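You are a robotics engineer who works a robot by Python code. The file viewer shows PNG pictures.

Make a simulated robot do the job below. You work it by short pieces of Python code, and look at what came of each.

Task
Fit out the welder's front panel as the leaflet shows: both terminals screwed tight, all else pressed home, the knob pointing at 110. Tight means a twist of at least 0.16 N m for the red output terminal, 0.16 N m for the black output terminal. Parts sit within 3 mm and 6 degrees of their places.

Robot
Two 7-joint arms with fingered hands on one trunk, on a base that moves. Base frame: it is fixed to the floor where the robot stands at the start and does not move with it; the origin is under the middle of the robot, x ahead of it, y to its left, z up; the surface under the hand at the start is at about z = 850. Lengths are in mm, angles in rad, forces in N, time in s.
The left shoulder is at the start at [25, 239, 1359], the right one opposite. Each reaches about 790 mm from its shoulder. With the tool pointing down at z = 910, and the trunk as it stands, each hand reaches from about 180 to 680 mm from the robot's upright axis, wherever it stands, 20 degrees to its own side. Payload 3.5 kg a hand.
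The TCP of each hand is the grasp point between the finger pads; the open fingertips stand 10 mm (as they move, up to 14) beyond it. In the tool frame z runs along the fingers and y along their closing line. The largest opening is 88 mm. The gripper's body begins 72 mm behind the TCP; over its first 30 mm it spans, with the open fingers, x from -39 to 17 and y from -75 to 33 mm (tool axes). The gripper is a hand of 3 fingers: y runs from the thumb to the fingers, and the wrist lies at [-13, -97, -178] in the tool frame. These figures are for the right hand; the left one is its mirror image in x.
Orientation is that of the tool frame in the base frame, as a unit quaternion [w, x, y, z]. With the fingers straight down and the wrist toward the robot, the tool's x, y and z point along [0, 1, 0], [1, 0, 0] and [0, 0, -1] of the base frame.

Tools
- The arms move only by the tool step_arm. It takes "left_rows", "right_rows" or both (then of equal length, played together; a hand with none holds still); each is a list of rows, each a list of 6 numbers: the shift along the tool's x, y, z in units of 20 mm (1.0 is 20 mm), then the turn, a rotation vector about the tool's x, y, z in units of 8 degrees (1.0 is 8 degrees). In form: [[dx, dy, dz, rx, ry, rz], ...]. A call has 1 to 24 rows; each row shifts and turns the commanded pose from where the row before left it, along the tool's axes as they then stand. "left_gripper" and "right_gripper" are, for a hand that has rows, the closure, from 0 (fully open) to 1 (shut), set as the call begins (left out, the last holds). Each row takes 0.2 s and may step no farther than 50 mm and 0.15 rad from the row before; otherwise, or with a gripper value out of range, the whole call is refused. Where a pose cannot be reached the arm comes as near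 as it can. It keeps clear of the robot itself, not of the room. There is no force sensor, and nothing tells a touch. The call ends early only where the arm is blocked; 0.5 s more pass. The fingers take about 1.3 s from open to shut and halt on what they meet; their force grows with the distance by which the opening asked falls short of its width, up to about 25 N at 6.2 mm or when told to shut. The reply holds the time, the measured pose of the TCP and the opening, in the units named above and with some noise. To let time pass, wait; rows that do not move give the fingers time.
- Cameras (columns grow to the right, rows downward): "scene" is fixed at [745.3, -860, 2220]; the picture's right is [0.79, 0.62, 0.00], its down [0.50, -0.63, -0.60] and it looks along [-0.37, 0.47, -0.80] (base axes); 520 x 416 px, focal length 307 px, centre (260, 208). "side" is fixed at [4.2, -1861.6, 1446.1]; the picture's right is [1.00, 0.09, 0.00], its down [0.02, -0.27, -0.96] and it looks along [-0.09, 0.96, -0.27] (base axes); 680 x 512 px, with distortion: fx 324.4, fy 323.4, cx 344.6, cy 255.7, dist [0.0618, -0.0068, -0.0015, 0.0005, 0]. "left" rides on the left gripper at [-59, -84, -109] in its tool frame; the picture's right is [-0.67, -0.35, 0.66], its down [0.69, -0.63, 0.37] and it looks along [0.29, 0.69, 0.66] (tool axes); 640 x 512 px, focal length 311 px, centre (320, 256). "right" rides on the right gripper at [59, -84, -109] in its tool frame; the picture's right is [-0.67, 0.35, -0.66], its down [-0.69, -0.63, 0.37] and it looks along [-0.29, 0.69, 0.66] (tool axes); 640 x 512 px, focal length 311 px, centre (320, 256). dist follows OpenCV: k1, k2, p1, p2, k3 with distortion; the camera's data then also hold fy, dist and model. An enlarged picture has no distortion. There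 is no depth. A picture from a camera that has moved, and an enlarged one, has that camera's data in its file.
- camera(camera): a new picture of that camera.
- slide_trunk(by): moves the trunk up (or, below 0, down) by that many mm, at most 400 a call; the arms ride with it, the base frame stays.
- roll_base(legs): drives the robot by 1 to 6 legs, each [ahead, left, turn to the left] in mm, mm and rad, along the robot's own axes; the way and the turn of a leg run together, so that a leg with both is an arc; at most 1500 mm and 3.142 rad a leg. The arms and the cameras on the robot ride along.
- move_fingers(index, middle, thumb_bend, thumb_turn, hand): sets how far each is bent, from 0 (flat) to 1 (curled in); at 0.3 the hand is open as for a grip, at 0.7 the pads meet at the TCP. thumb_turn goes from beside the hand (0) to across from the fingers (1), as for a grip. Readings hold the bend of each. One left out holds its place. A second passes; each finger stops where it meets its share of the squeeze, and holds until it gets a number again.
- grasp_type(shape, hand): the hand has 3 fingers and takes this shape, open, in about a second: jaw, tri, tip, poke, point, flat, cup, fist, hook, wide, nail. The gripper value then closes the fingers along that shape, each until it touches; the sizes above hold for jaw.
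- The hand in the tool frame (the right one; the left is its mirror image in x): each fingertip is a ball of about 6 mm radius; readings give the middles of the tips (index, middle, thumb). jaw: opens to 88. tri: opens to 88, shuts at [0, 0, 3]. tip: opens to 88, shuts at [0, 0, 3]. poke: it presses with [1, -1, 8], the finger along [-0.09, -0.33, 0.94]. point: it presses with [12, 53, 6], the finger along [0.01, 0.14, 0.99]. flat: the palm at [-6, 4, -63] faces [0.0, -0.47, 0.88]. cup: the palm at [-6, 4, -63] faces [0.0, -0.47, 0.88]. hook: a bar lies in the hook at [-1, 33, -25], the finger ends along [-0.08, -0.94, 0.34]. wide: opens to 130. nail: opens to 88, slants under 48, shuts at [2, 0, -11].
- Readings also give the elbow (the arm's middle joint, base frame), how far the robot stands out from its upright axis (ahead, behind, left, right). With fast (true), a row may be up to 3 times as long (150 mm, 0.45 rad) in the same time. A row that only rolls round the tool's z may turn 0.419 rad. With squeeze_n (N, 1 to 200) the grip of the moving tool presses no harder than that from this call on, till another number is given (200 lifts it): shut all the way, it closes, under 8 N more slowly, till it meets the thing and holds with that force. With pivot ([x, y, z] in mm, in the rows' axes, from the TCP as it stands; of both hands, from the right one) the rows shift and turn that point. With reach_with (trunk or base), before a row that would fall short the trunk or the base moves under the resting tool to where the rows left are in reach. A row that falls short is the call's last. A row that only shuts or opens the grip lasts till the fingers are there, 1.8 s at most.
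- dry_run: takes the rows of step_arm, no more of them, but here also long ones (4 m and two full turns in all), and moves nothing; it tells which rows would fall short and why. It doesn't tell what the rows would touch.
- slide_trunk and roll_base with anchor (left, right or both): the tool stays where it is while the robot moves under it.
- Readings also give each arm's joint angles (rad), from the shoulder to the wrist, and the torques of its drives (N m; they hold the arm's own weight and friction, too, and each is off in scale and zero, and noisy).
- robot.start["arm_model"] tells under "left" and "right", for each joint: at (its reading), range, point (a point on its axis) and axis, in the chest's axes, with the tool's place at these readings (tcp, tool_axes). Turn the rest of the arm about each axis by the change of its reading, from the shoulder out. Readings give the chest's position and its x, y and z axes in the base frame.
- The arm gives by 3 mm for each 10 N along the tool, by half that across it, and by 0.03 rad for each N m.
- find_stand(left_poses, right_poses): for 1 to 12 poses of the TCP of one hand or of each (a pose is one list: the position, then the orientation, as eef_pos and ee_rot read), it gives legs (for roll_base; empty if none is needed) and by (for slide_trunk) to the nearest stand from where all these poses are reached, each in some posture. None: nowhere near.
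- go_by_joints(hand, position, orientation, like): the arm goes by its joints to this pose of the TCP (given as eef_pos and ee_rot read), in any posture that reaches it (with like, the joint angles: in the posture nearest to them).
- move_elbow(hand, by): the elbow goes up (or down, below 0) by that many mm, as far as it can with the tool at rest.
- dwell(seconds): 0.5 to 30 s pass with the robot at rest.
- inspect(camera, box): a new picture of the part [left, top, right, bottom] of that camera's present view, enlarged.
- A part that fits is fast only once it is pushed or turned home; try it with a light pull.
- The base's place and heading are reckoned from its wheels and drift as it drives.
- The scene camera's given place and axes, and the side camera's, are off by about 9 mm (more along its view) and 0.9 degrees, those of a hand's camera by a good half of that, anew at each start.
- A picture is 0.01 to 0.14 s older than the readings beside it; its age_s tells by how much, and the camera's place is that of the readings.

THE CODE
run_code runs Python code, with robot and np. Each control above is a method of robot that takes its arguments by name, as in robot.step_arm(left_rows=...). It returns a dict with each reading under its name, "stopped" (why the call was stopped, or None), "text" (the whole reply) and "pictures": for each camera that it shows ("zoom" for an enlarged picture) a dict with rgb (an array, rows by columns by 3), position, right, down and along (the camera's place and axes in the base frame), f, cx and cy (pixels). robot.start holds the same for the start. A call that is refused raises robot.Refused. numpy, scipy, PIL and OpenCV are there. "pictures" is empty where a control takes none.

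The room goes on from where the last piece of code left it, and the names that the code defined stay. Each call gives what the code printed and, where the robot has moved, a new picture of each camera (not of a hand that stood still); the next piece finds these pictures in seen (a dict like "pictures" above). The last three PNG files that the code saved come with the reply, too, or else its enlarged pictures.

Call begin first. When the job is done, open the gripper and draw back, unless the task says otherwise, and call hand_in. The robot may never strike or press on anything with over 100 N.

Request:
begin()

```text
The code runs in /workdir/runs/start0.
time: 0.0
left_eef_pos: [506.3, 58.3, 1099.8]
left_ee_rot: [-0.001, 0.707, 0.707, -0.001]
left_width: 87.6
left_shape: jaw
left_bend: [0.3, 0.3, 0.3, 0.97]
left_fingertips: [[-4.4, 49.3, 2.0], [9.4, 49.7, 3.5], [-0.6, -49.5, 1.2]]
left_joint angles: [0.822, 0.37, -0.7, 1.73, 0.998, -2.007, 1.6]
left_joint torques: [13.28, 2.0, 4.84, 2.88, -0.22, 0.0, 0.03]
left_elbow: [262.2, 295.9, 1177.3]
right_eef_pos: [341.0, -218.6, 1107.9]
right_ee_rot: [-0.001, 0.707, 0.707, 0.0]
right_width: 87.6
right_shape: jaw
right_bend: [0.3, 0.3, 0.3, 0.97]
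right_fingertips: [[4.7, 48.0, 2.0], [-8.7, 49.6, 2.8], [-0.3, -50.4, 0.6]]
right_joint angles: [0.152, 0.459, -0.19, 2.512, 1.227, -2.44, 1.473]
right_joint torques: [4.25, 2.86, 1.88, 2.08, -0.12, 0.04, -0.05]
right_elbow: [85.4, -366.4, 1088.0]
trunk travel left (down, up): [-426.0, 29.0]
robot x, y, heading: [4.2, -4.7, 0.004]
stands out: [571.0, 230.0, 365.0, 434.0]
chest position: [-27.5, -0.5, 1351.4]
chest axes: [[1.0, 0.0, -0.0045], [0.0, 1.0, 0.0005], [0.0045, -0.0005, 1.0]]
at 0 s; pictures: scene, right, left, side
```

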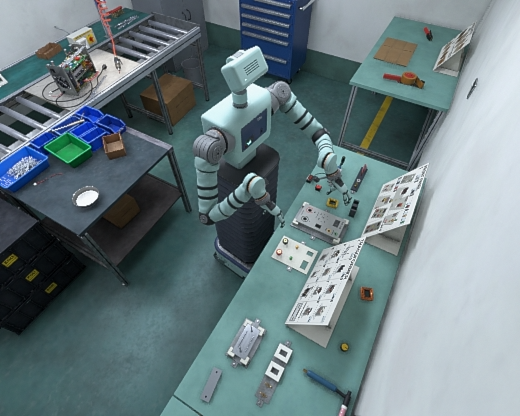

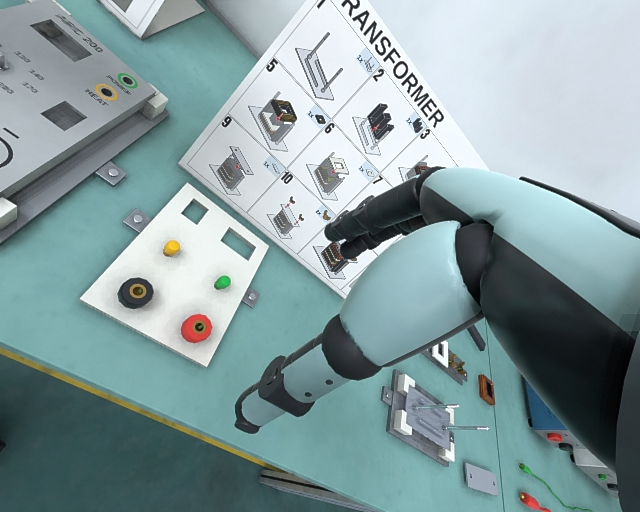

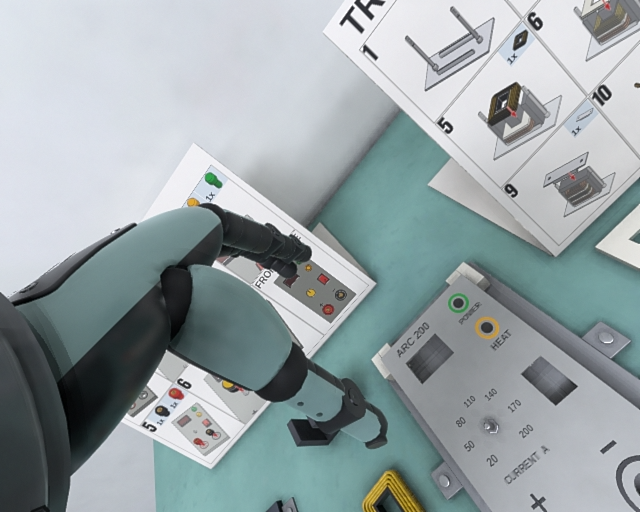

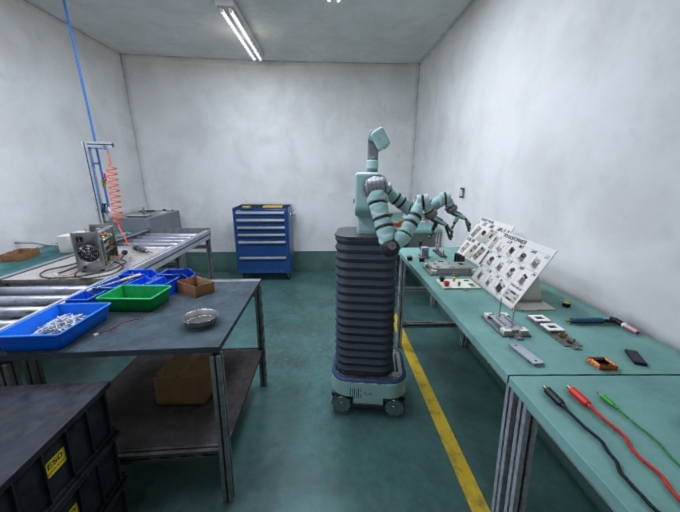

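```python
import json
print(robot.start.keys())
print(robot.start["arm_model"])
r=robot.inspect(camera="scene", box=[270,140,440,280])
r=robot.inspect(camera="scene", box=[295,150,385,230])
r=robot.inspect(camera="left", box=[130,130,390,480])
for k,v in robot.start['pictures'].items():
    print(k,{a:b for a,b in v.items() if a!='rgb'})
```

```text
dict_keys(['stopped', 'text', 'time', 'left_eef_pos', 'left_ee_rot', 'left_width', 'left_shape', 'left_bend', 'left_fingertips', 'left_joint angles', 'left_joint torques', 'left_elbow', 'right_eef_pos', 'right_ee_rot', 'right_width', 'right_shape', 'right_bend', 'right_fingertips', 'right_joint angles', 'right_joint torques', 'right_elbow', 'trunk travel left (down, up)', 'robot x, y, heading', 'stands out', 'chest position', 'chest axes', 'pictures', 'arm_model'])
{'left': {'at': [0.82188, 0.37018, -0.69935, 1.7298, 0.9978, -2.00783, 1.60082], 'range': [[-1.15192, 2.96706], [-0.40143, 2.56563], [-2.56563, 2.56563], [0.03491, 2.51327], [-2.86234, 2.86234], [-2.86234, 2.86234], [-3.00197, 3.00197]], 'point': [[37.8, 173.7, 1.1], [52.3, 239.2, 7.2], [118.4, 263.3, -49.5], [288.7, 297.5, -172.5], [351.5, 228.2, -151.1], [435.2, 72.2, -70.9], [468.5, 72.1, -114.6]], 'axis': [[0.0005, -0.9555, -0.295], [0.6797, -0.2161, 0.701], [-0.7317, -0.2673, 0.627], [-0.3978, -0.5795, -0.7113], [-0.4307, 0.8025, -0.4129], [-0.9916, 0.0259, -0.1265], [-0.6059, 0.0004, 0.7955]], 'slides': [False, False, False, False, False, False, False], 'tcp': [533.0, 59.4, -248.2], 'tool_axes': [[0.0, 1.0, -0.0004], [1.0, 0.0, 0.0051], [0.0051, -0.0004, -1.0]]}, 'right': {'at': [0.15167, 0.45972, -0.19094, 2.51083, 1.22609, -2.43945, 1.47306], 'range': [[-1.15192, 2.96706], [-0.40143, 2.56563], [-2.56563, 2.56563], [0.03491, 2.51327], [-2.86234, 2.86234], [-2.86234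, 2.86234], [-3.00197, 3.00197]], 'point': [[37.8, -172.3, 1.3], [40.8, -239.7, 1.5], [54.4, -279.5, -78.4], [114.3, -366.2, -263.2], [181.1, -324.6, -208.3], [269.2, -230.9, -62.6], [302.5, -230.9, -106.4]], 'axis': [[-0.0005, -0.9552, 0.296], [-0.9883, -0.0447, -0.146], [0.1507, -0.4408, -0.8849], [0.1632, -0.8717, 0.462], [0.4533, 0.4822, 0.7497], [0.9887, -0.0848, 0.1239], [0.6056, -0.0006, -0.7958]], 'slides': [False, False, False, False, False, False, False], 'tcp': [366.9, -218.3, -240.0], 'tool_axes': [[0.0004, 1.0, -0.0005], [1.0, -0.0004, 0.0048], [0.0048, -0.0005, -1.0]]}}
scene {'position': array([ 745.3, -860. , 2220. ]), 'right': array([0.7855, 0.6189, 0.    ]), 'down': array([ 0.4971, -0.6309, -0.5957]), 'along': array([-0.3687,  0.4679, -0.8032]), 'f': 307.2, 'cx': 260.0, 'cy': 208.0, 'age_s': 0.032}
right {'position': array([ 255.9, -158.2, 1218.2]), 'right': array([ 0.349 , -0.67  ,  0.6552]), 'down': array([-0.6302, -0.6852, -0.365 ]), 'along': array([ 0.6935, -0.2856, -0.6615]), 'f': 311.0, 'cx': 320.0, 'cy': 256.0, 'age_s': 0.031}
left {'position': array([ 4.2180e+02, -1.1000e+00,  1.2078e+03]), 'right': array([-0.35  , -0.6699, -0.6548]), 'down': array([-0.6305,  0.6854, -0.3644]), 'along': array([ 0.6928,  0.2853, -0.6622]), 'f': 311.0, 'cx': 320.0, 'cy': 256.0, 'age_s': 0.032}
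side {'position': array([    4.2, -1861.6,  1446.1]), 'right': array([0.996 , 0.0891, 0.    ]), 'down': array([ 0.0241, -0.2692, -0.9628]), 'along': array([-0.0858,  0.9589, -0.2703]), 'f': 324.4, 'cx': 344.6, 'cy': 255.7, 'fy': 323.4, 'dist': array([ 0.0618, -0.0068, -0.0015,  0.0005,  0.    ]), 'model': 'radial', 'age_s': 0.021}
at 0 s; pictures: 002_zoom.png, 003_zoom.png, 004_zoom.png
```

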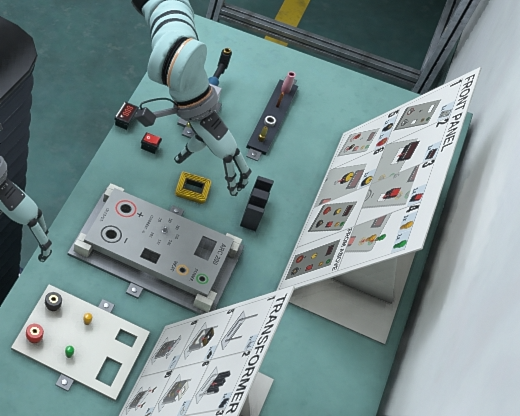

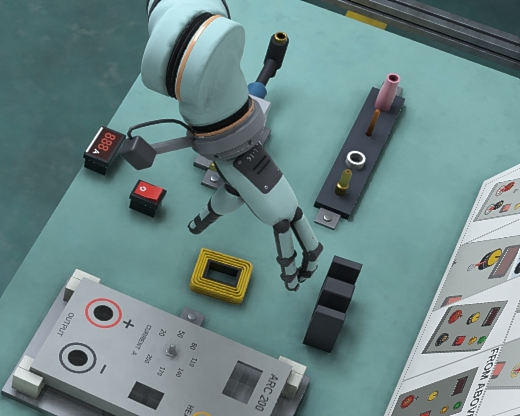

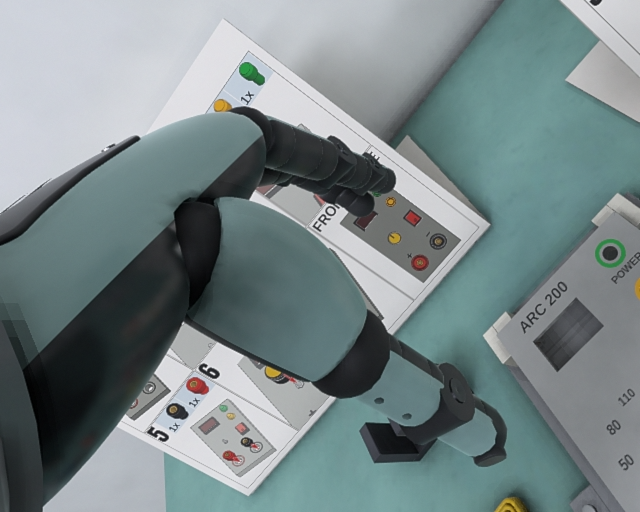

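```python
import numpy as np, cv2
from PIL import Image
from scipy.spatial.transform import Rotation as Rot
np.set_printoptions(precision=2, suppress=True, linewidth=150)
S={'r':robot.start}
def q2R(q): return Rot.from_quat([q[1],q[2],q[3],q[0]]).as_matrix()
def R2q(R):
    q=Rot.from_matrix(R).as_quat(); return [float(q[3]),float(q[0]),float(q[1]),float(q[2])]
def ray(p,u,v):
    d=np.array(p['along'])+np.array(p['right'])*(u-p['cx'])/p['f']+np.array(p['down'])*(v-p['cy'])/p.get('fy',p['f'])
    return np.array(p['position'],float), d/np.linalg.norm(d)
def onz(p,u,v,z):
    o,d=ray(p,u,v); return o+d*(z-o[2])/d[2]
def proj(p,X):
    X=np.asarray(X,float)-p['position']; w=X@p['along']
    return np.stack([p['cx']+p['f']*(X@p['right'])/w, p['cy']+p['f']*(X@p['down'])/w],-1)
def tri(obs):
    A=np.zeros((3,3));b=np.zeros(3)
    for p,u,v in obs:
        o,d=ray(p,u,v);M=np.eye(3)-np.outer(d,d);A+=M;b+=M@o
    X=np.linalg.solve(A,b)
    return X,[float(np.linalg.norm(np.cross(X-ray(*o)[0],ray(*o)[1]))) for o in obs]
def save(name,a): Image.fromarray(np.ascontiguousarray(a)).save(name)
z1=robot.inspect(camera="scene", box=[360,158,440,245])['pictures']['zoom']
print({a:b for a,b in z1.items() if a!='rgb'}, z1['rgb'].shape)
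z2=robot.inspect(camera="scene", box=[262,195,352,280])['pictures']['zoom']
```

```text
{'position': array([ 745.3, -860. , 2220. ]), 'right': array([0.79, 0.62, 0.  ]), 'down': array([ 0.5 , -0.63, -0.6 ]), 'along': array([-0.37,  0.47, -0.8 ]), 'f': 1468.7, 'cx': -409.4, 'cy': 239.1, 'age_s': 0.032} (416, 520, 3)
at 0 s; pictures: 005_zoom.png, 006_zoom.png
```

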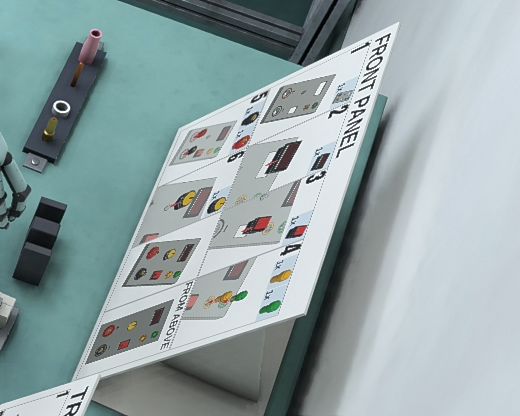

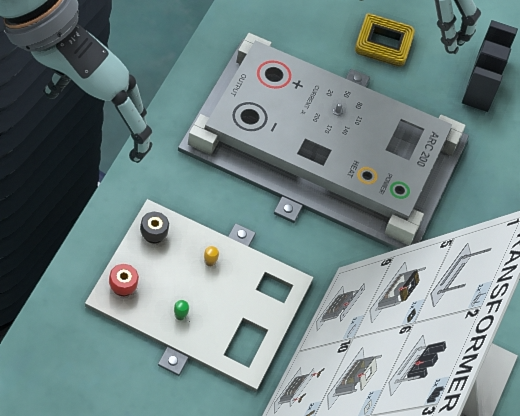

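```python
print('leaflet bottom', onz(z1,178,129,850), onz(z1,80,372,850))
for n,(u,v,z) in dict(redT=(124,277,880),blkT=(155,224,880),yel=(211,254,880),grn=(181,307,880),plus=(274,74,885),minus=(249,116,885),shaft=(338,108,890),sw=(313,151,885),disp=(405,137,885),heat=(368,175,885),power=(400,189,885),coil=(386,38,860)).items():
    print(n,onz(z2,u,v,z))
L=robot.start['pictures']['left']; Rr=robot.start['pictures']['right']
print(tri([(z2,400,189),(L,458,303),(Rr,127,81)]))
print(tri([(z2,368,175),(L,487,327),(Rr,107,92)]))
print(tri([(z2,124,277),(Rr,199,326)]))
print(tri([(z2,155,224),(Rr,138,292)]))
print(tri([(z2,338,108),(L,490,426)]))

def upd(r):
    S['r']=r
    if r.get('stopped'): print('STOPPED:',r['stopped'])
    return r
def pose(h,r=None):
    r=r or S['r']
    return np.array(r[h+'_eef_pos'],float), q2R(r[h+'_ee_rot'])
def mkrows(p0,R0,p1,R1,step=30.,rstep=0.12,n=None):
    rv=Rot.from_matrix(R0.T@R1).as_rotvec()
    if n is None: n=max(1,int(np.ceil(np.linalg.norm(p1-p0)/step)),int(np.ceil(np.linalg.norm(rv)/rstep)))
    rows=[];Rc=R0.copy()
    for i in range(n):
        d=Rc.T@(p1-p0)/n
        rows.append([float(x) for x in list(d/20)+list(rv/n/np.deg2rad(8))])
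        Rc=Rc@Rot.from_rotvec(rv/n).as_matrix()
    return rows
def goto(h,p,R=None,step=30.,rstep=0.12,grip=None,**kw):
    p0,R0=pose(h)
    if R is None:R=R0
    rows=mkrows(p0,R0,np.array(p,float),R,step,rstep)
    for i in range(0,len(rows),24):
        a={h+'_rows':rows[i:i+24]}
        if grip is not None:a[h+'_gripper']=grip
        r=upd(robot.step_arm(**a,**kw))
        if r.get('stopped'):break
    p2,R2=pose(h)
    print(h,'at',p2,'err',p2-np.array(p),'roterr',np.rad2deg(Rot.from_matrix(R2@R.T).as_rotvec()),'w',r[h+'_width'])
    return r
RD=np.array([[0,1,0],[1,0,0],[0,0,-1.]]).T
def Rz(d): return Rot.from_euler('z',d,degrees=True).as_matrix()
def Ry(d): return Rot.from_euler('y',d,degrees=True).as_matrix()
def Rx(d): return Rot.from_euler('x',d,degrees=True).as_matrix()
```

```text
leaflet bottom [579.49 517.54 850.  ] [646.24 126.28 850.  ]
redT [ 369.43 -230.51  880.  ]
blkT [ 358.27 -161.14  880.  ]
yel [ 423.26 -154.64  880.  ]
grn [ 433.53 -222.63  880.  ]
plus [352.12  72.62 885.  ]
minus [361.4    8.55 885.  ]
shaft [432.43  73.45 890.  ]
sw [439.48  12.75 885.  ]
disp [507.13  88.75 885.  ]
heat [500.7   22.76 885.  ]
power [535.71  28.44 885.  ]
coil [417.5  212.16 860.  ]
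(array([544.87,  19.4 , 915.28]), [10.595183442166581, 7.625998727912046, 3.215880768211697])
(array([511.92,  14.2 , 915.76]), [11.788267328309306, 8.537476987897971, 3.57879470726634])
(array([ 381.51, -225.91,  892.87]), [13.413147047831185, 13.413147047831146])
(array([ 369.96, -159.88,  898.9 ]), [12.276753945294628, 12.276753945294534])
(array([448.79,  59.46, 923.26]), [12.120901964244744, 12.12090196424471])
at 0 s; pictures: none, as the robot has not moved
```

```python
r=goto('left',[420,420,1130],Rz(0)@RD)
print(r['text'])
```

```text
left at [ 419.   419.7 1130.7] err [-1.  -0.3  0.7] roterr [0.   0.16 0.  ] w 87.6
time: 3.7
left_eef_pos: [419.0, 419.7, 1130.7]
left_ee_rot: [-0.001, 0.707, 0.707, -0.001]
left_width: 87.6
left_shape: jaw
left_bend: [0.3, 0.3, 0.3, 0.97]
left_fingertips: [[-4.4, 49.3, 2.0], [9.4, 49.7, 3.5], [-0.6, -49.5, 1.2]]
left_joint angles: [0.084, 1.14, 0.077, 2.004, 1.431, -1.529, 0.846]
left_joint torques: [6.34, 11.47, 6.49, 1.86, 0.0, 0.24, 0.08]
left_elbow: [55.0, 517.3, 1233.5]
right_eef_pos: [341.3, -217.9, 1109.2]
right_ee_rot: [-0.001, 0.707, 0.707, 0.0]
right_width: 87.7
right_shape: jaw
right_bend: [0.3, 0.3, 0.3, 0.97]
right_fingertips: [[4.7, 48.0, 2.0], [-8.7, 49.6, 2.8], [-0.3, -50.4, 0.6]]
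right_joint angles: [0.154, 0.459, -0.19, 2.506, 1.227, -2.438, 1.471]
right_joint torques: [4.13, 3.03, 1.85, 2.15, -0.14, 0.03, -0.04]
right_elbow: [87.2, -366.3, 1087.9]
left joints allow a turn about the tool's z of: [2.094, -1.222]
trunk travel left (down, up): [-426.0, 29.0]
robot x, y, heading: [4.2, -4.7, 0.004]
stands out: [483.0, 230.0, 589.0, 433.0]
chest position: [-27.7, 1.0, 1352.0]
chest axes: [[1.0, 0.0001, -0.0037], [-0.0001, 1.0, -0.0009], [0.0037, 0.0009, 1.0]]
at 4 s; pictures: scene, left, side
```

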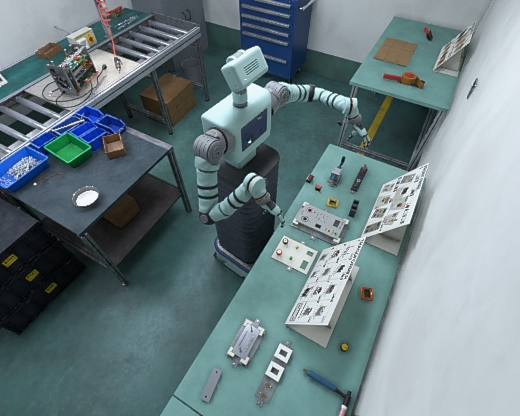

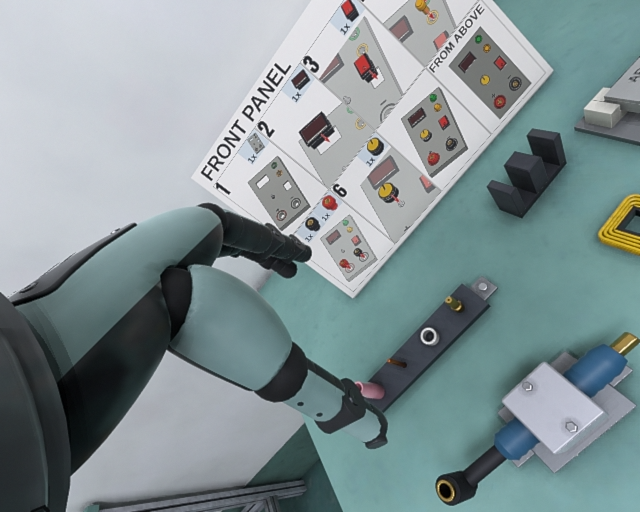

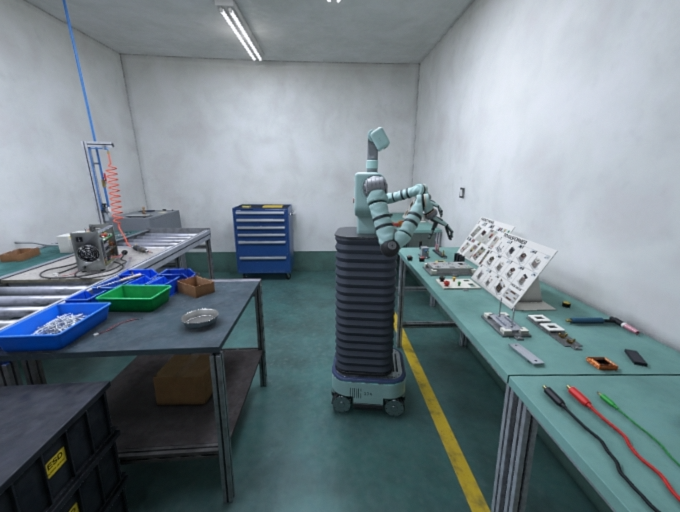

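```python
def rotsave(name,p,ang,scale=1.3):
    im=Image.fromarray(p['rgb']).rotate(ang,resample=Image.BICUBIC,expand=True)
    im=im.resize((int(im.width*scale),int(im.height*scale)),Image.LANCZOS); im.save(name)
a=robot.inspect(camera="left", box=[230,40,410,200])['pictures']['zoom']; rotsave('a.png',a,-50)
b=robot.inspect(camera="left", box=[295,120,455,290])['pictures']['zoom']; rotsave('b.png',b,-50)
c=robot.inspect(camera="left", box=[380,0,550,180])['pictures']['zoom']; rotsave('c.png',c,-50)
```

```text
at 4 s; pictures: a.png, b.png, c.png
```

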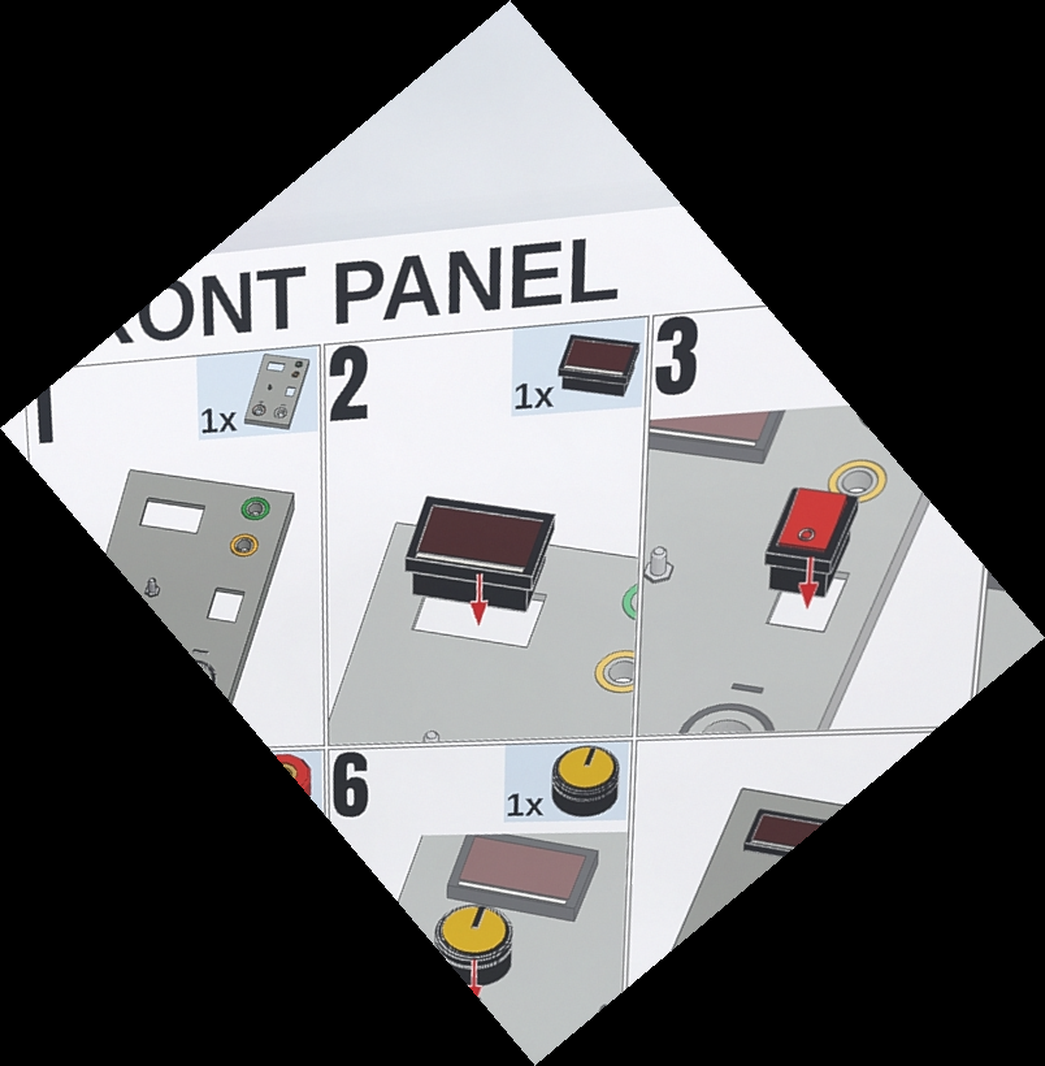

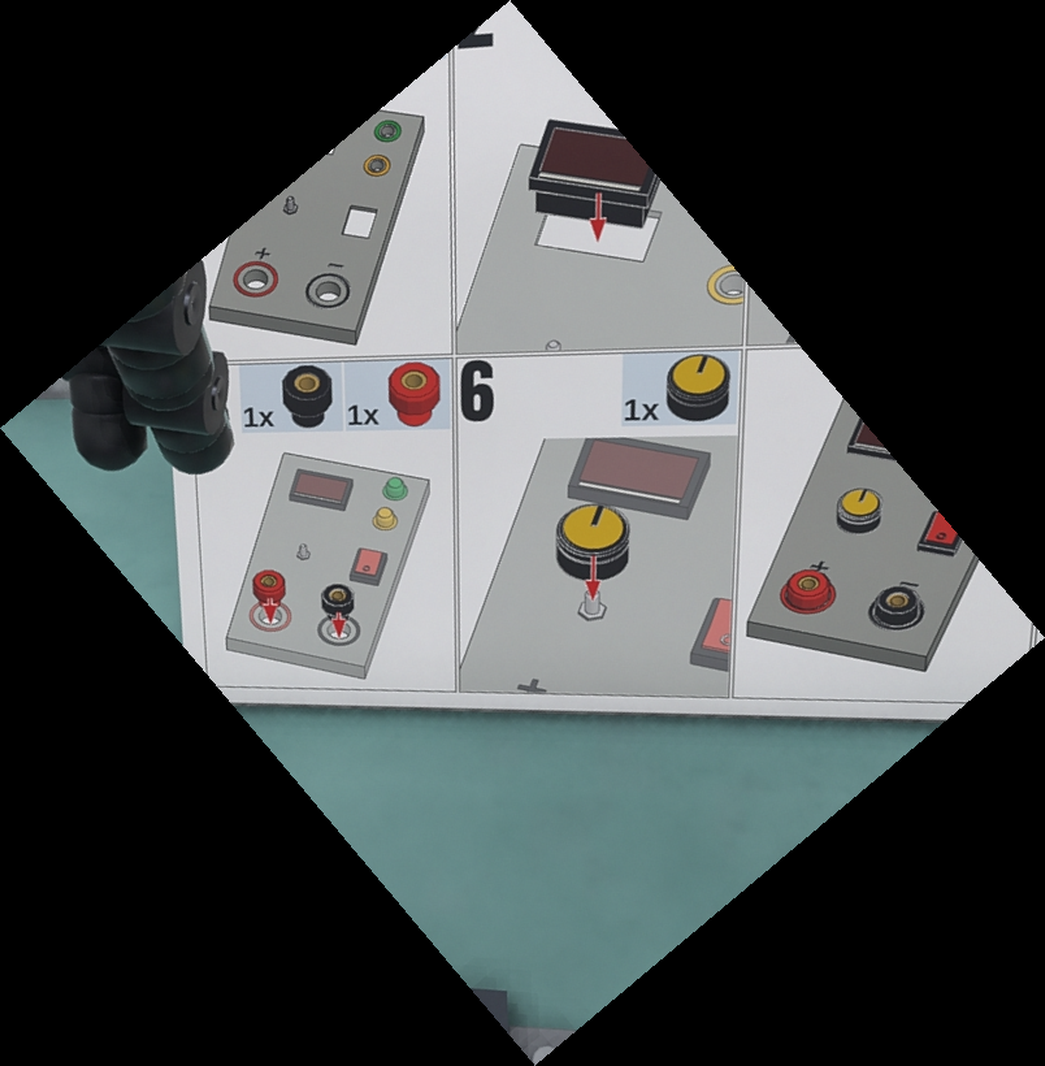

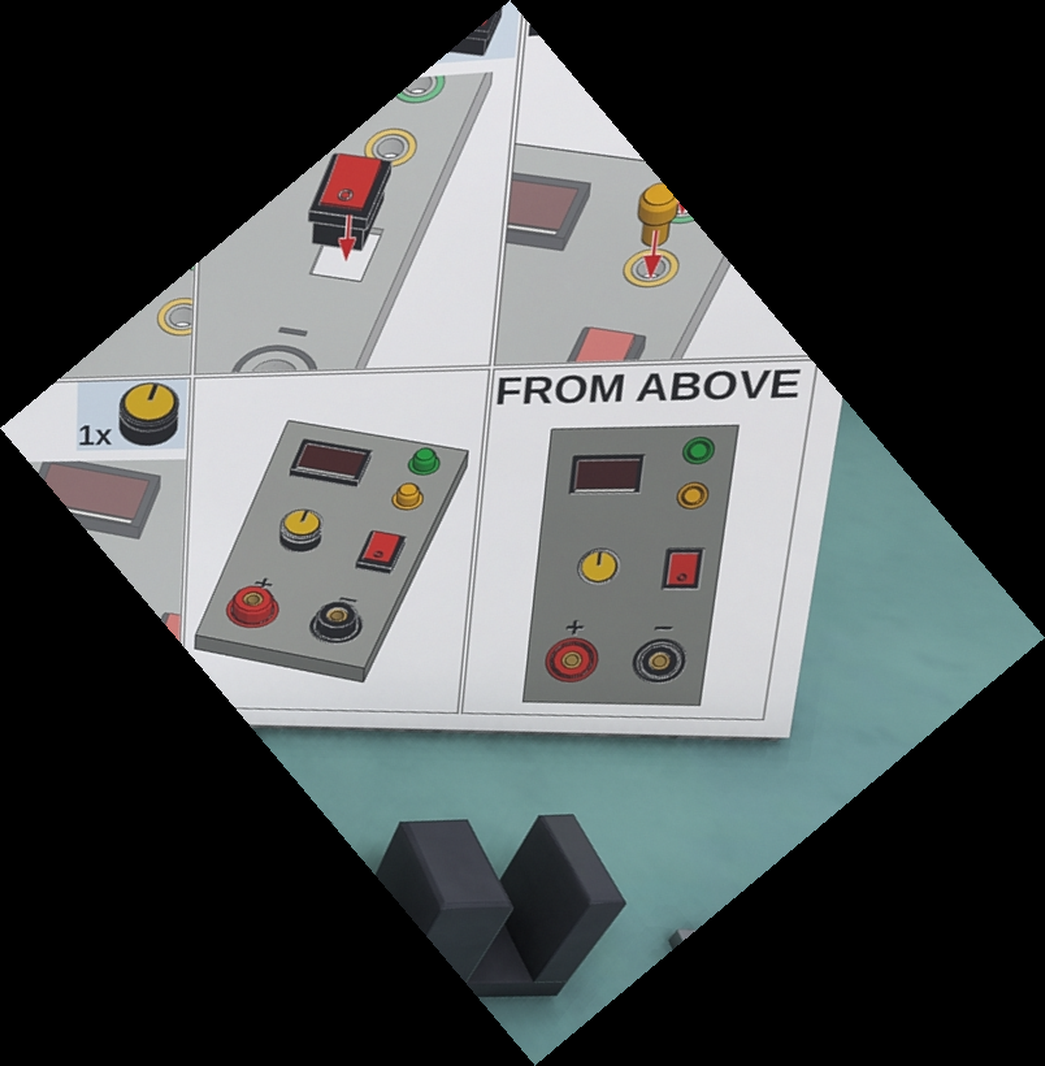

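```python
s1=robot.inspect(camera="scene", box=[300,275,400,375])['pictures']['zoom']
s2=robot.inspect(camera="scene", box=[295,150,375,220])['pictures']['zoom']
s3=robot.inspect(camera="scene", box=[180,300,360,416])['pictures']['zoom']
print(onz(robot.start['pictures']['scene'],344,347,860))
```

```text
[ 835.33 -414.17  860.  ]
at 4 s; pictures: 012_zoom.png, 013_zoom.png, 014_zoom.png
```

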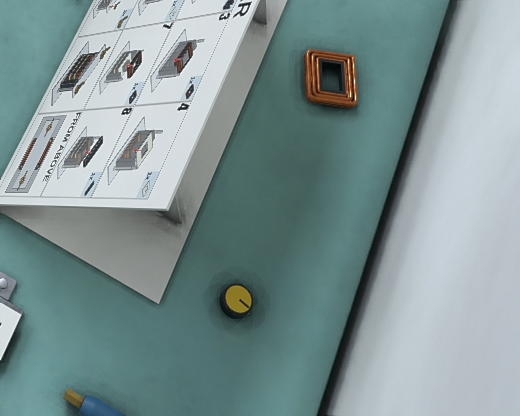

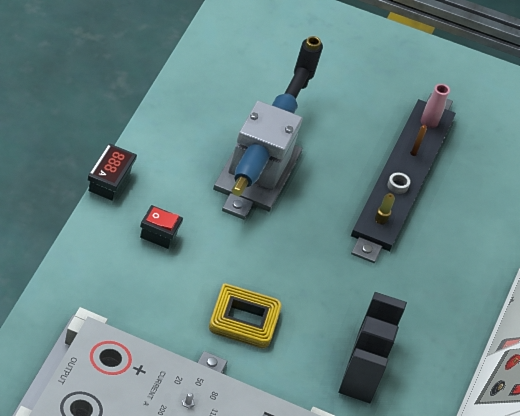

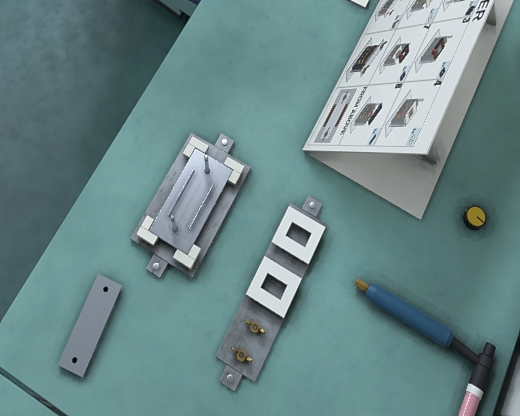

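```python
import pickle
VIEWS=[]
def snap(h,tag=''):
    r=robot.camera(camera=h)
    S['r']={**S['r'],**{k:v for k,v in r.items() if k!='pictures'}}
    p=dict(r['pictures'][h]); p['hand']=h; p['tag']=tag
    p['tcp'],p['R']=pose(h)
    VIEWS.append(p); return p
def mosaic(name,ims,cols=2):
    ims=[i['rgb'] if isinstance(i,dict) else i for i in ims]
    while len(ims)%cols: ims.append(np.zeros_like(ims[0]))
    save(name,np.vstack([np.hstack(ims[i:i+cols]) for i in range(0,len(ims),cols)]))
out=[]
for p,R in [([330,330,1080],RD),([300,200,1060],RD),([380,130,1060],RD),([380,150,1080],Rz(-35)@RD)]:
    goto('left',p,R); out.append(snap('left'))
print(robot.camera(camera='left').keys())
mosaic('m.png',out)
```

```text
left at [ 330.4  331.  1078.6] err [ 0.4  1.  -1.4] roterr [ 0.08 -0.08  0.  ] w 87.6
left at [ 316.9  261.8 1067.7] err [16.9 61.8  7.7] roterr [ 0.   -0.16  0.  ] w 87.6
left at [ 380.3  129.1 1060.4] err [ 0.3 -0.9  0.4] roterr [ 0.08 -0.08  0.  ] w 87.6
left at [ 378.8  150.5 1079.9] err [-1.2  0.5 -0.1] roterr [-0.36 -0.06  0.28] w 87.6
dict_keys(['stopped', 'text', 'taken', 'pictures'])
at 12 s; pictures: scene, left, side, m.png
```

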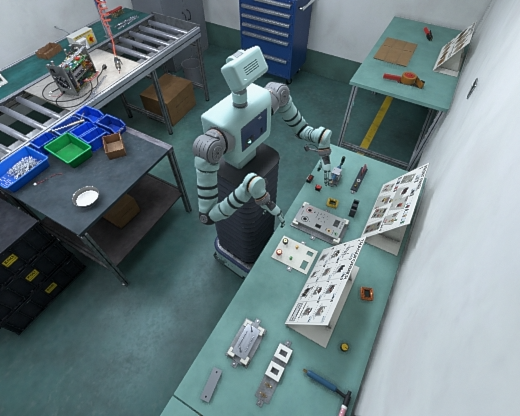

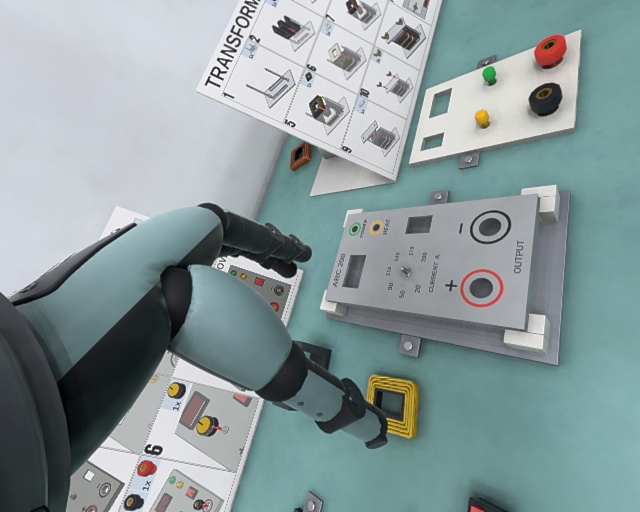

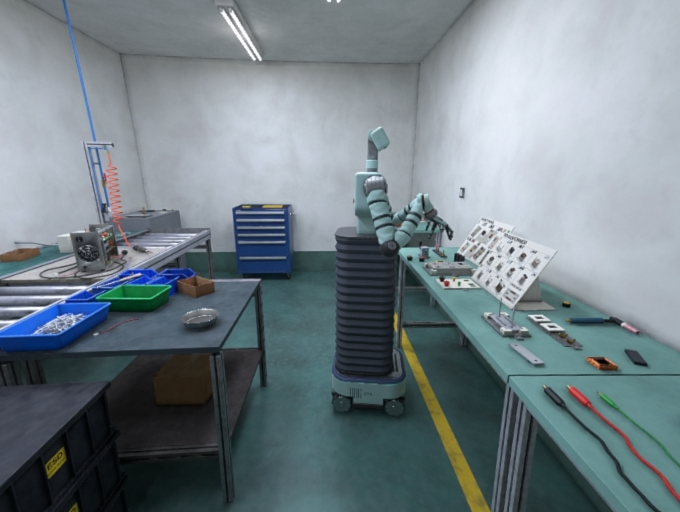

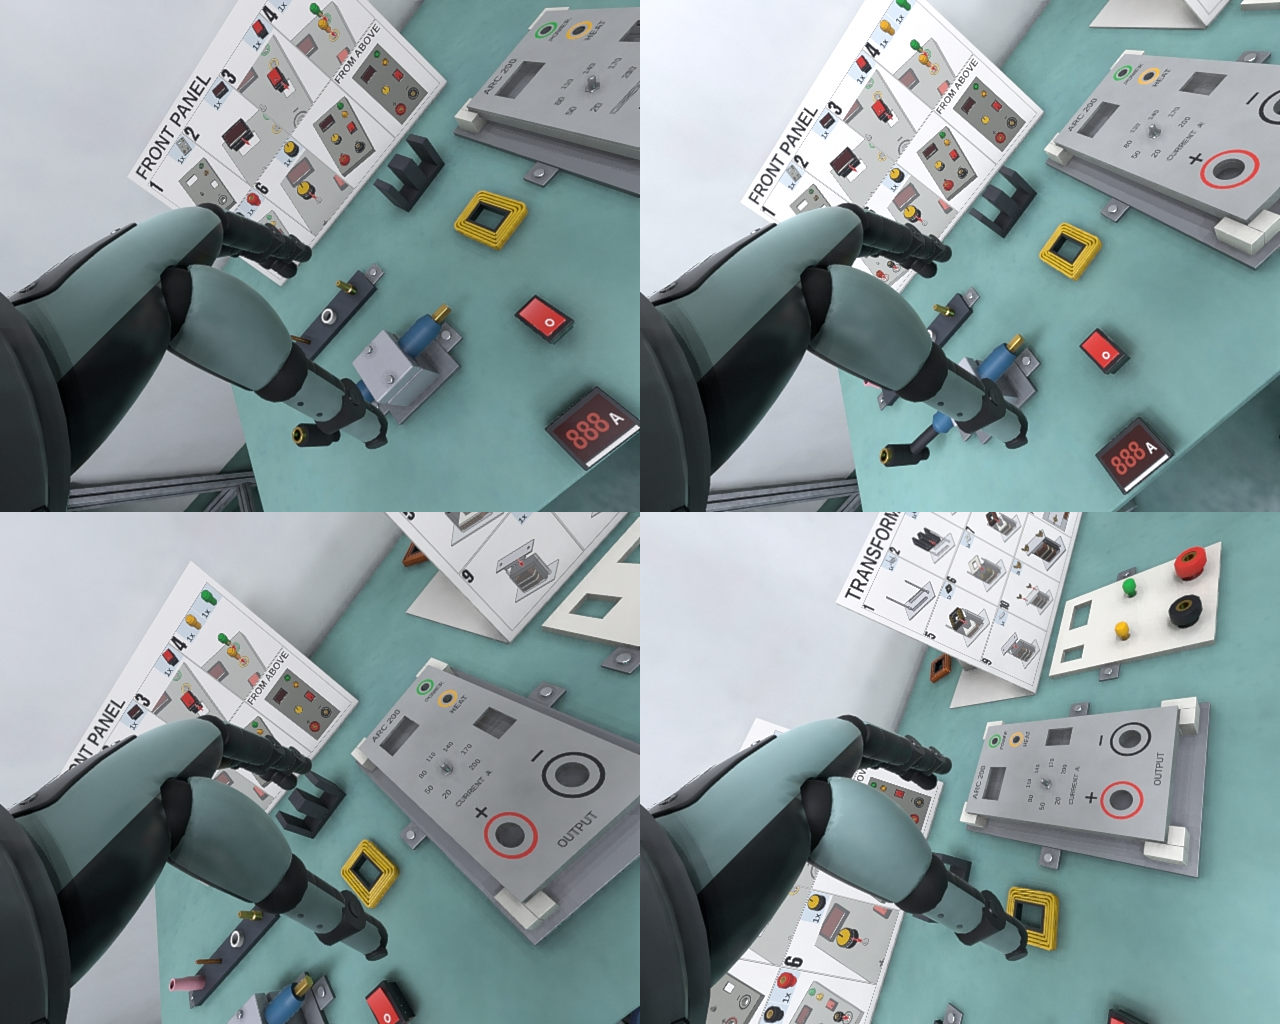

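```python
def goto(h,p,R=None,step=30.,rstep=0.12,grip=None,quiet=False,**kw):
    p0,R0=pose(h)
    if R is None:R=R0
    rows=mkrows(p0,R0,np.array(p,float),R,step,rstep)
    for i in range(0,len(rows),24):
        a={h+'_rows':rows[i:i+24]}
        if grip is not None:a[h+'_gripper']=grip
        r=upd(robot.step_arm(**a,**kw))
        extra=[l for l in r['text'].split('\n') if not l.split(':')[0] in r and 'joints allow' not in l]
        if extra: print('  !!',extra)
        if r.get('stopped') or any('short' in l for l in extra):break
    p2,R2=pose(h)
    if not quiet: print(h,'at',p2,'err',p2-np.array(p),'roterr',np.rad2deg(Rot.from_matrix(R2@R.T).as_rotvec()),'w',r[h+'_width'])
    return r
def dry(h,p,R):
    p0,R0=pose(h)
    rows=mkrows(p0,R0,np.array(p,float),R,30,0.12)
    if len(rows)>24: rows=mkrows(p0,R0,np.array(p,float),R,n=24)
    return robot.dry_run(**{h+'_rows':rows})['text']
print(dry('left',[300,200,1060],RD))
out=[]
for p,R in [([420,120,1060],Rz(-65)@RD),([420,180,1040],Rz(-65)@Ry(10)@RD),([450,100,1040],Rz(-30)@Ry(15)@RD),([470,60,1050],Rz(15)@RD)]:
    goto('left',p,R); out.append(snap('left'))
mosaic('m.png',out)
```

```text
left hand would fall short: row 6 (row 6: joint 4 at its end (1 is at the shoulder); short by 15.0 mm and 0.087 rad; the last pose is in reach with the trunk moved by -300.0 mm; with reach_with the robot looks for a place from which the rows are in reach)
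left fingertips at the last pose, as now bent (base frame): [[350.0, 195.0, 1059.0], [351.0, 209.0, 1058.0], [251.0, 201.0, 1060.0]]
left at [ 419.7  119.9 1061.5] err [-0.3 -0.1  1.5] roterr [ 0.09  0.14 -0.4 ] w 87.6
left at [ 418.7  180.1 1040.4] err [-1.3  0.1  0.4] roterr [ 0.01 -0.1   0.02] w 87.6
left at [ 452.   100.9 1038.5] err [ 2.   0.9 -1.5] roterr [ 0.35  0.06 -0.23] w 87.6
left at [ 469.7   59.4 1049.3] err [-0.3 -0.6 -0.7] roterr [-0.18  0.14  0.37] w 87.6
at 18 s; pictures: scene, left, side, m.png
```

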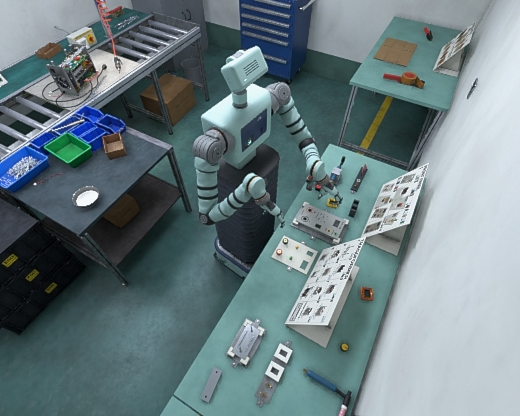

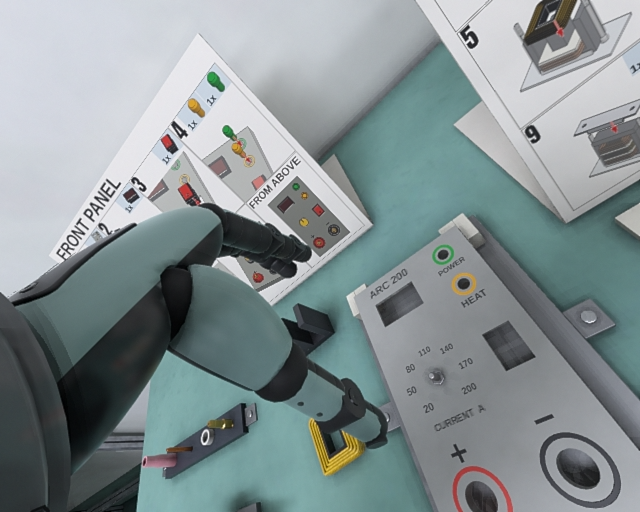

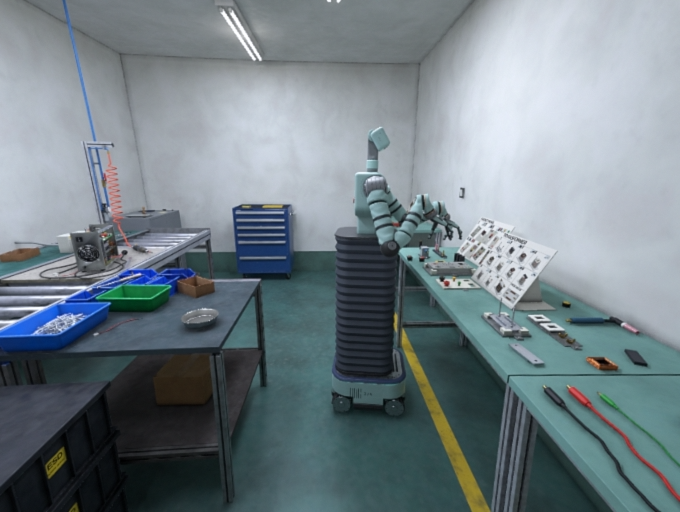

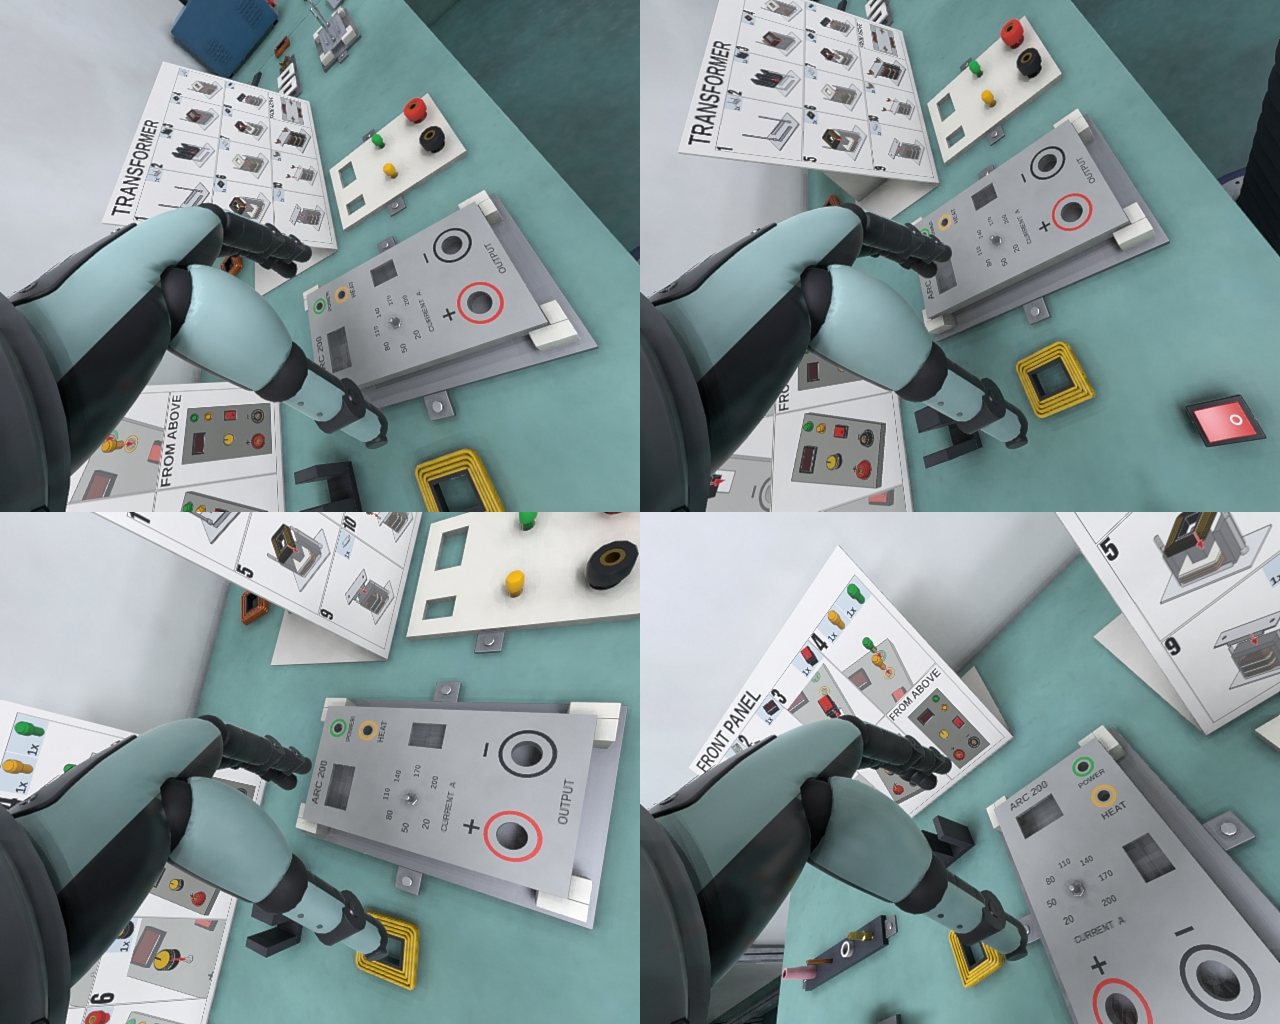

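```python
ps=[robot.camera(camera='left')['pictures']['left'] for i in range(4)]
print(np.array([np.r_[p['position'],p['along']*1000] for p in ps]))
for i in range(4):
    r=upd(robot.dwell(seconds=0.5)); print(r['left_eef_pos'],r['left_ee_rot'],r['left_joint angles'],r['left_joint torques'],r['robot x, y, heading'])
goto('left',[400,330,1090],RD)
out=[]
for p,R in [([400,-200,1060],RD),([400,-60,1060],RD),([420,-60,1060],Rz(40)@RD),([450,-80,1050],Rz(70)@RD),([450,-20,1040],Rz(30)@Ry(15)@RD),([450,0,1060],Rz(-20)@RD)]:
    goto('right',p,R); out.append(snap('right'))
mosaic('m.png',out)
```

```text
[[ 404.8  -20.5 1159.8  592.1  456.1 -664.4]
 [ 404.8  -20.5 1159.8  592.1  456.1 -664.4]
 [ 404.8  -20.5 1159.8  592.1  456.1 -664.4]
 [ 404.8  -20.5 1159.8  592.1  456.1 -664.4]]
[469.6, 59.7, 1049.2] [0.0, 0.608, 0.794, -0.003] [0.618, 0.197, -0.661, 1.761, 0.764, -2.201, 1.827] [11.86, 0.1, 3.14, 3.51, -0.19, -0.08, 0.04] [4.2, -4.7, 0.004]
[469.5, 59.7, 1049.2] [0.0, 0.608, 0.794, -0.003] [0.618, 0.197, -0.661, 1.761, 0.764, -2.201, 1.826] [11.05, 0.16, 3.22, 3.06, -0.21, -0.05, -0.02] [4.2, -4.7, 0.004]
[469.5, 59.7, 1049.2] [0.0, 0.608, 0.794, -0.003] [0.618, 0.197, -0.661, 1.761, 0.764, -2.201, 1.826] [11.33, -0.57, 3.06, 3.39, -0.18, -0.15, -0.01] [4.2, -4.7, 0.004]
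[469.6, 59.7, 1049.2] [0.0, 0.608, 0.794, -0.003] [0.618, 0.197, -0.661, 1.761, 0.764, -2.201, 1.826] [11.39, -0.05, 3.63, 3.11, -0.16, -0.08, 0.01] [4.2, -4.7, 0.004]
left at [ 399.3  330.4 1091. ] err [-0.7  0.4  1. ] roterr [0.16 0.   0.16] w 87.6
right at [ 400.8 -200.5 1061.7] err [ 0.8 -0.5  1.7] roterr [0.08 0.24 0.  ] w 87.8
right at [ 398.   -60.3 1059.8] err [-2.  -0.3 -0.2] roterr [-0.32 -0.49 -0.16] w 87.8
right at [ 421.7  -59.6 1058.7] err [ 1.7  0.4 -1.3] roterr [ 0.21 -0.1   0.2 ] w 87.8
right at [ 449.7  -80.3 1050. ] err [-0.3 -0.3  0. ] roterr [ 0.21  0.54 -0.04] w 87.8
right at [ 450.   -18.8 1040.4] err [0.  1.2 0.4] roterr [-0.52 -0.43 -0.18] w 87.8
right at [ 449.     0.1 1060.6] err [-1.   0.1  0.6] roterr [ 0.09  0.07 -0.11] w 87.8
at 34 s; pictures: scene, right, left, side, m.png
```

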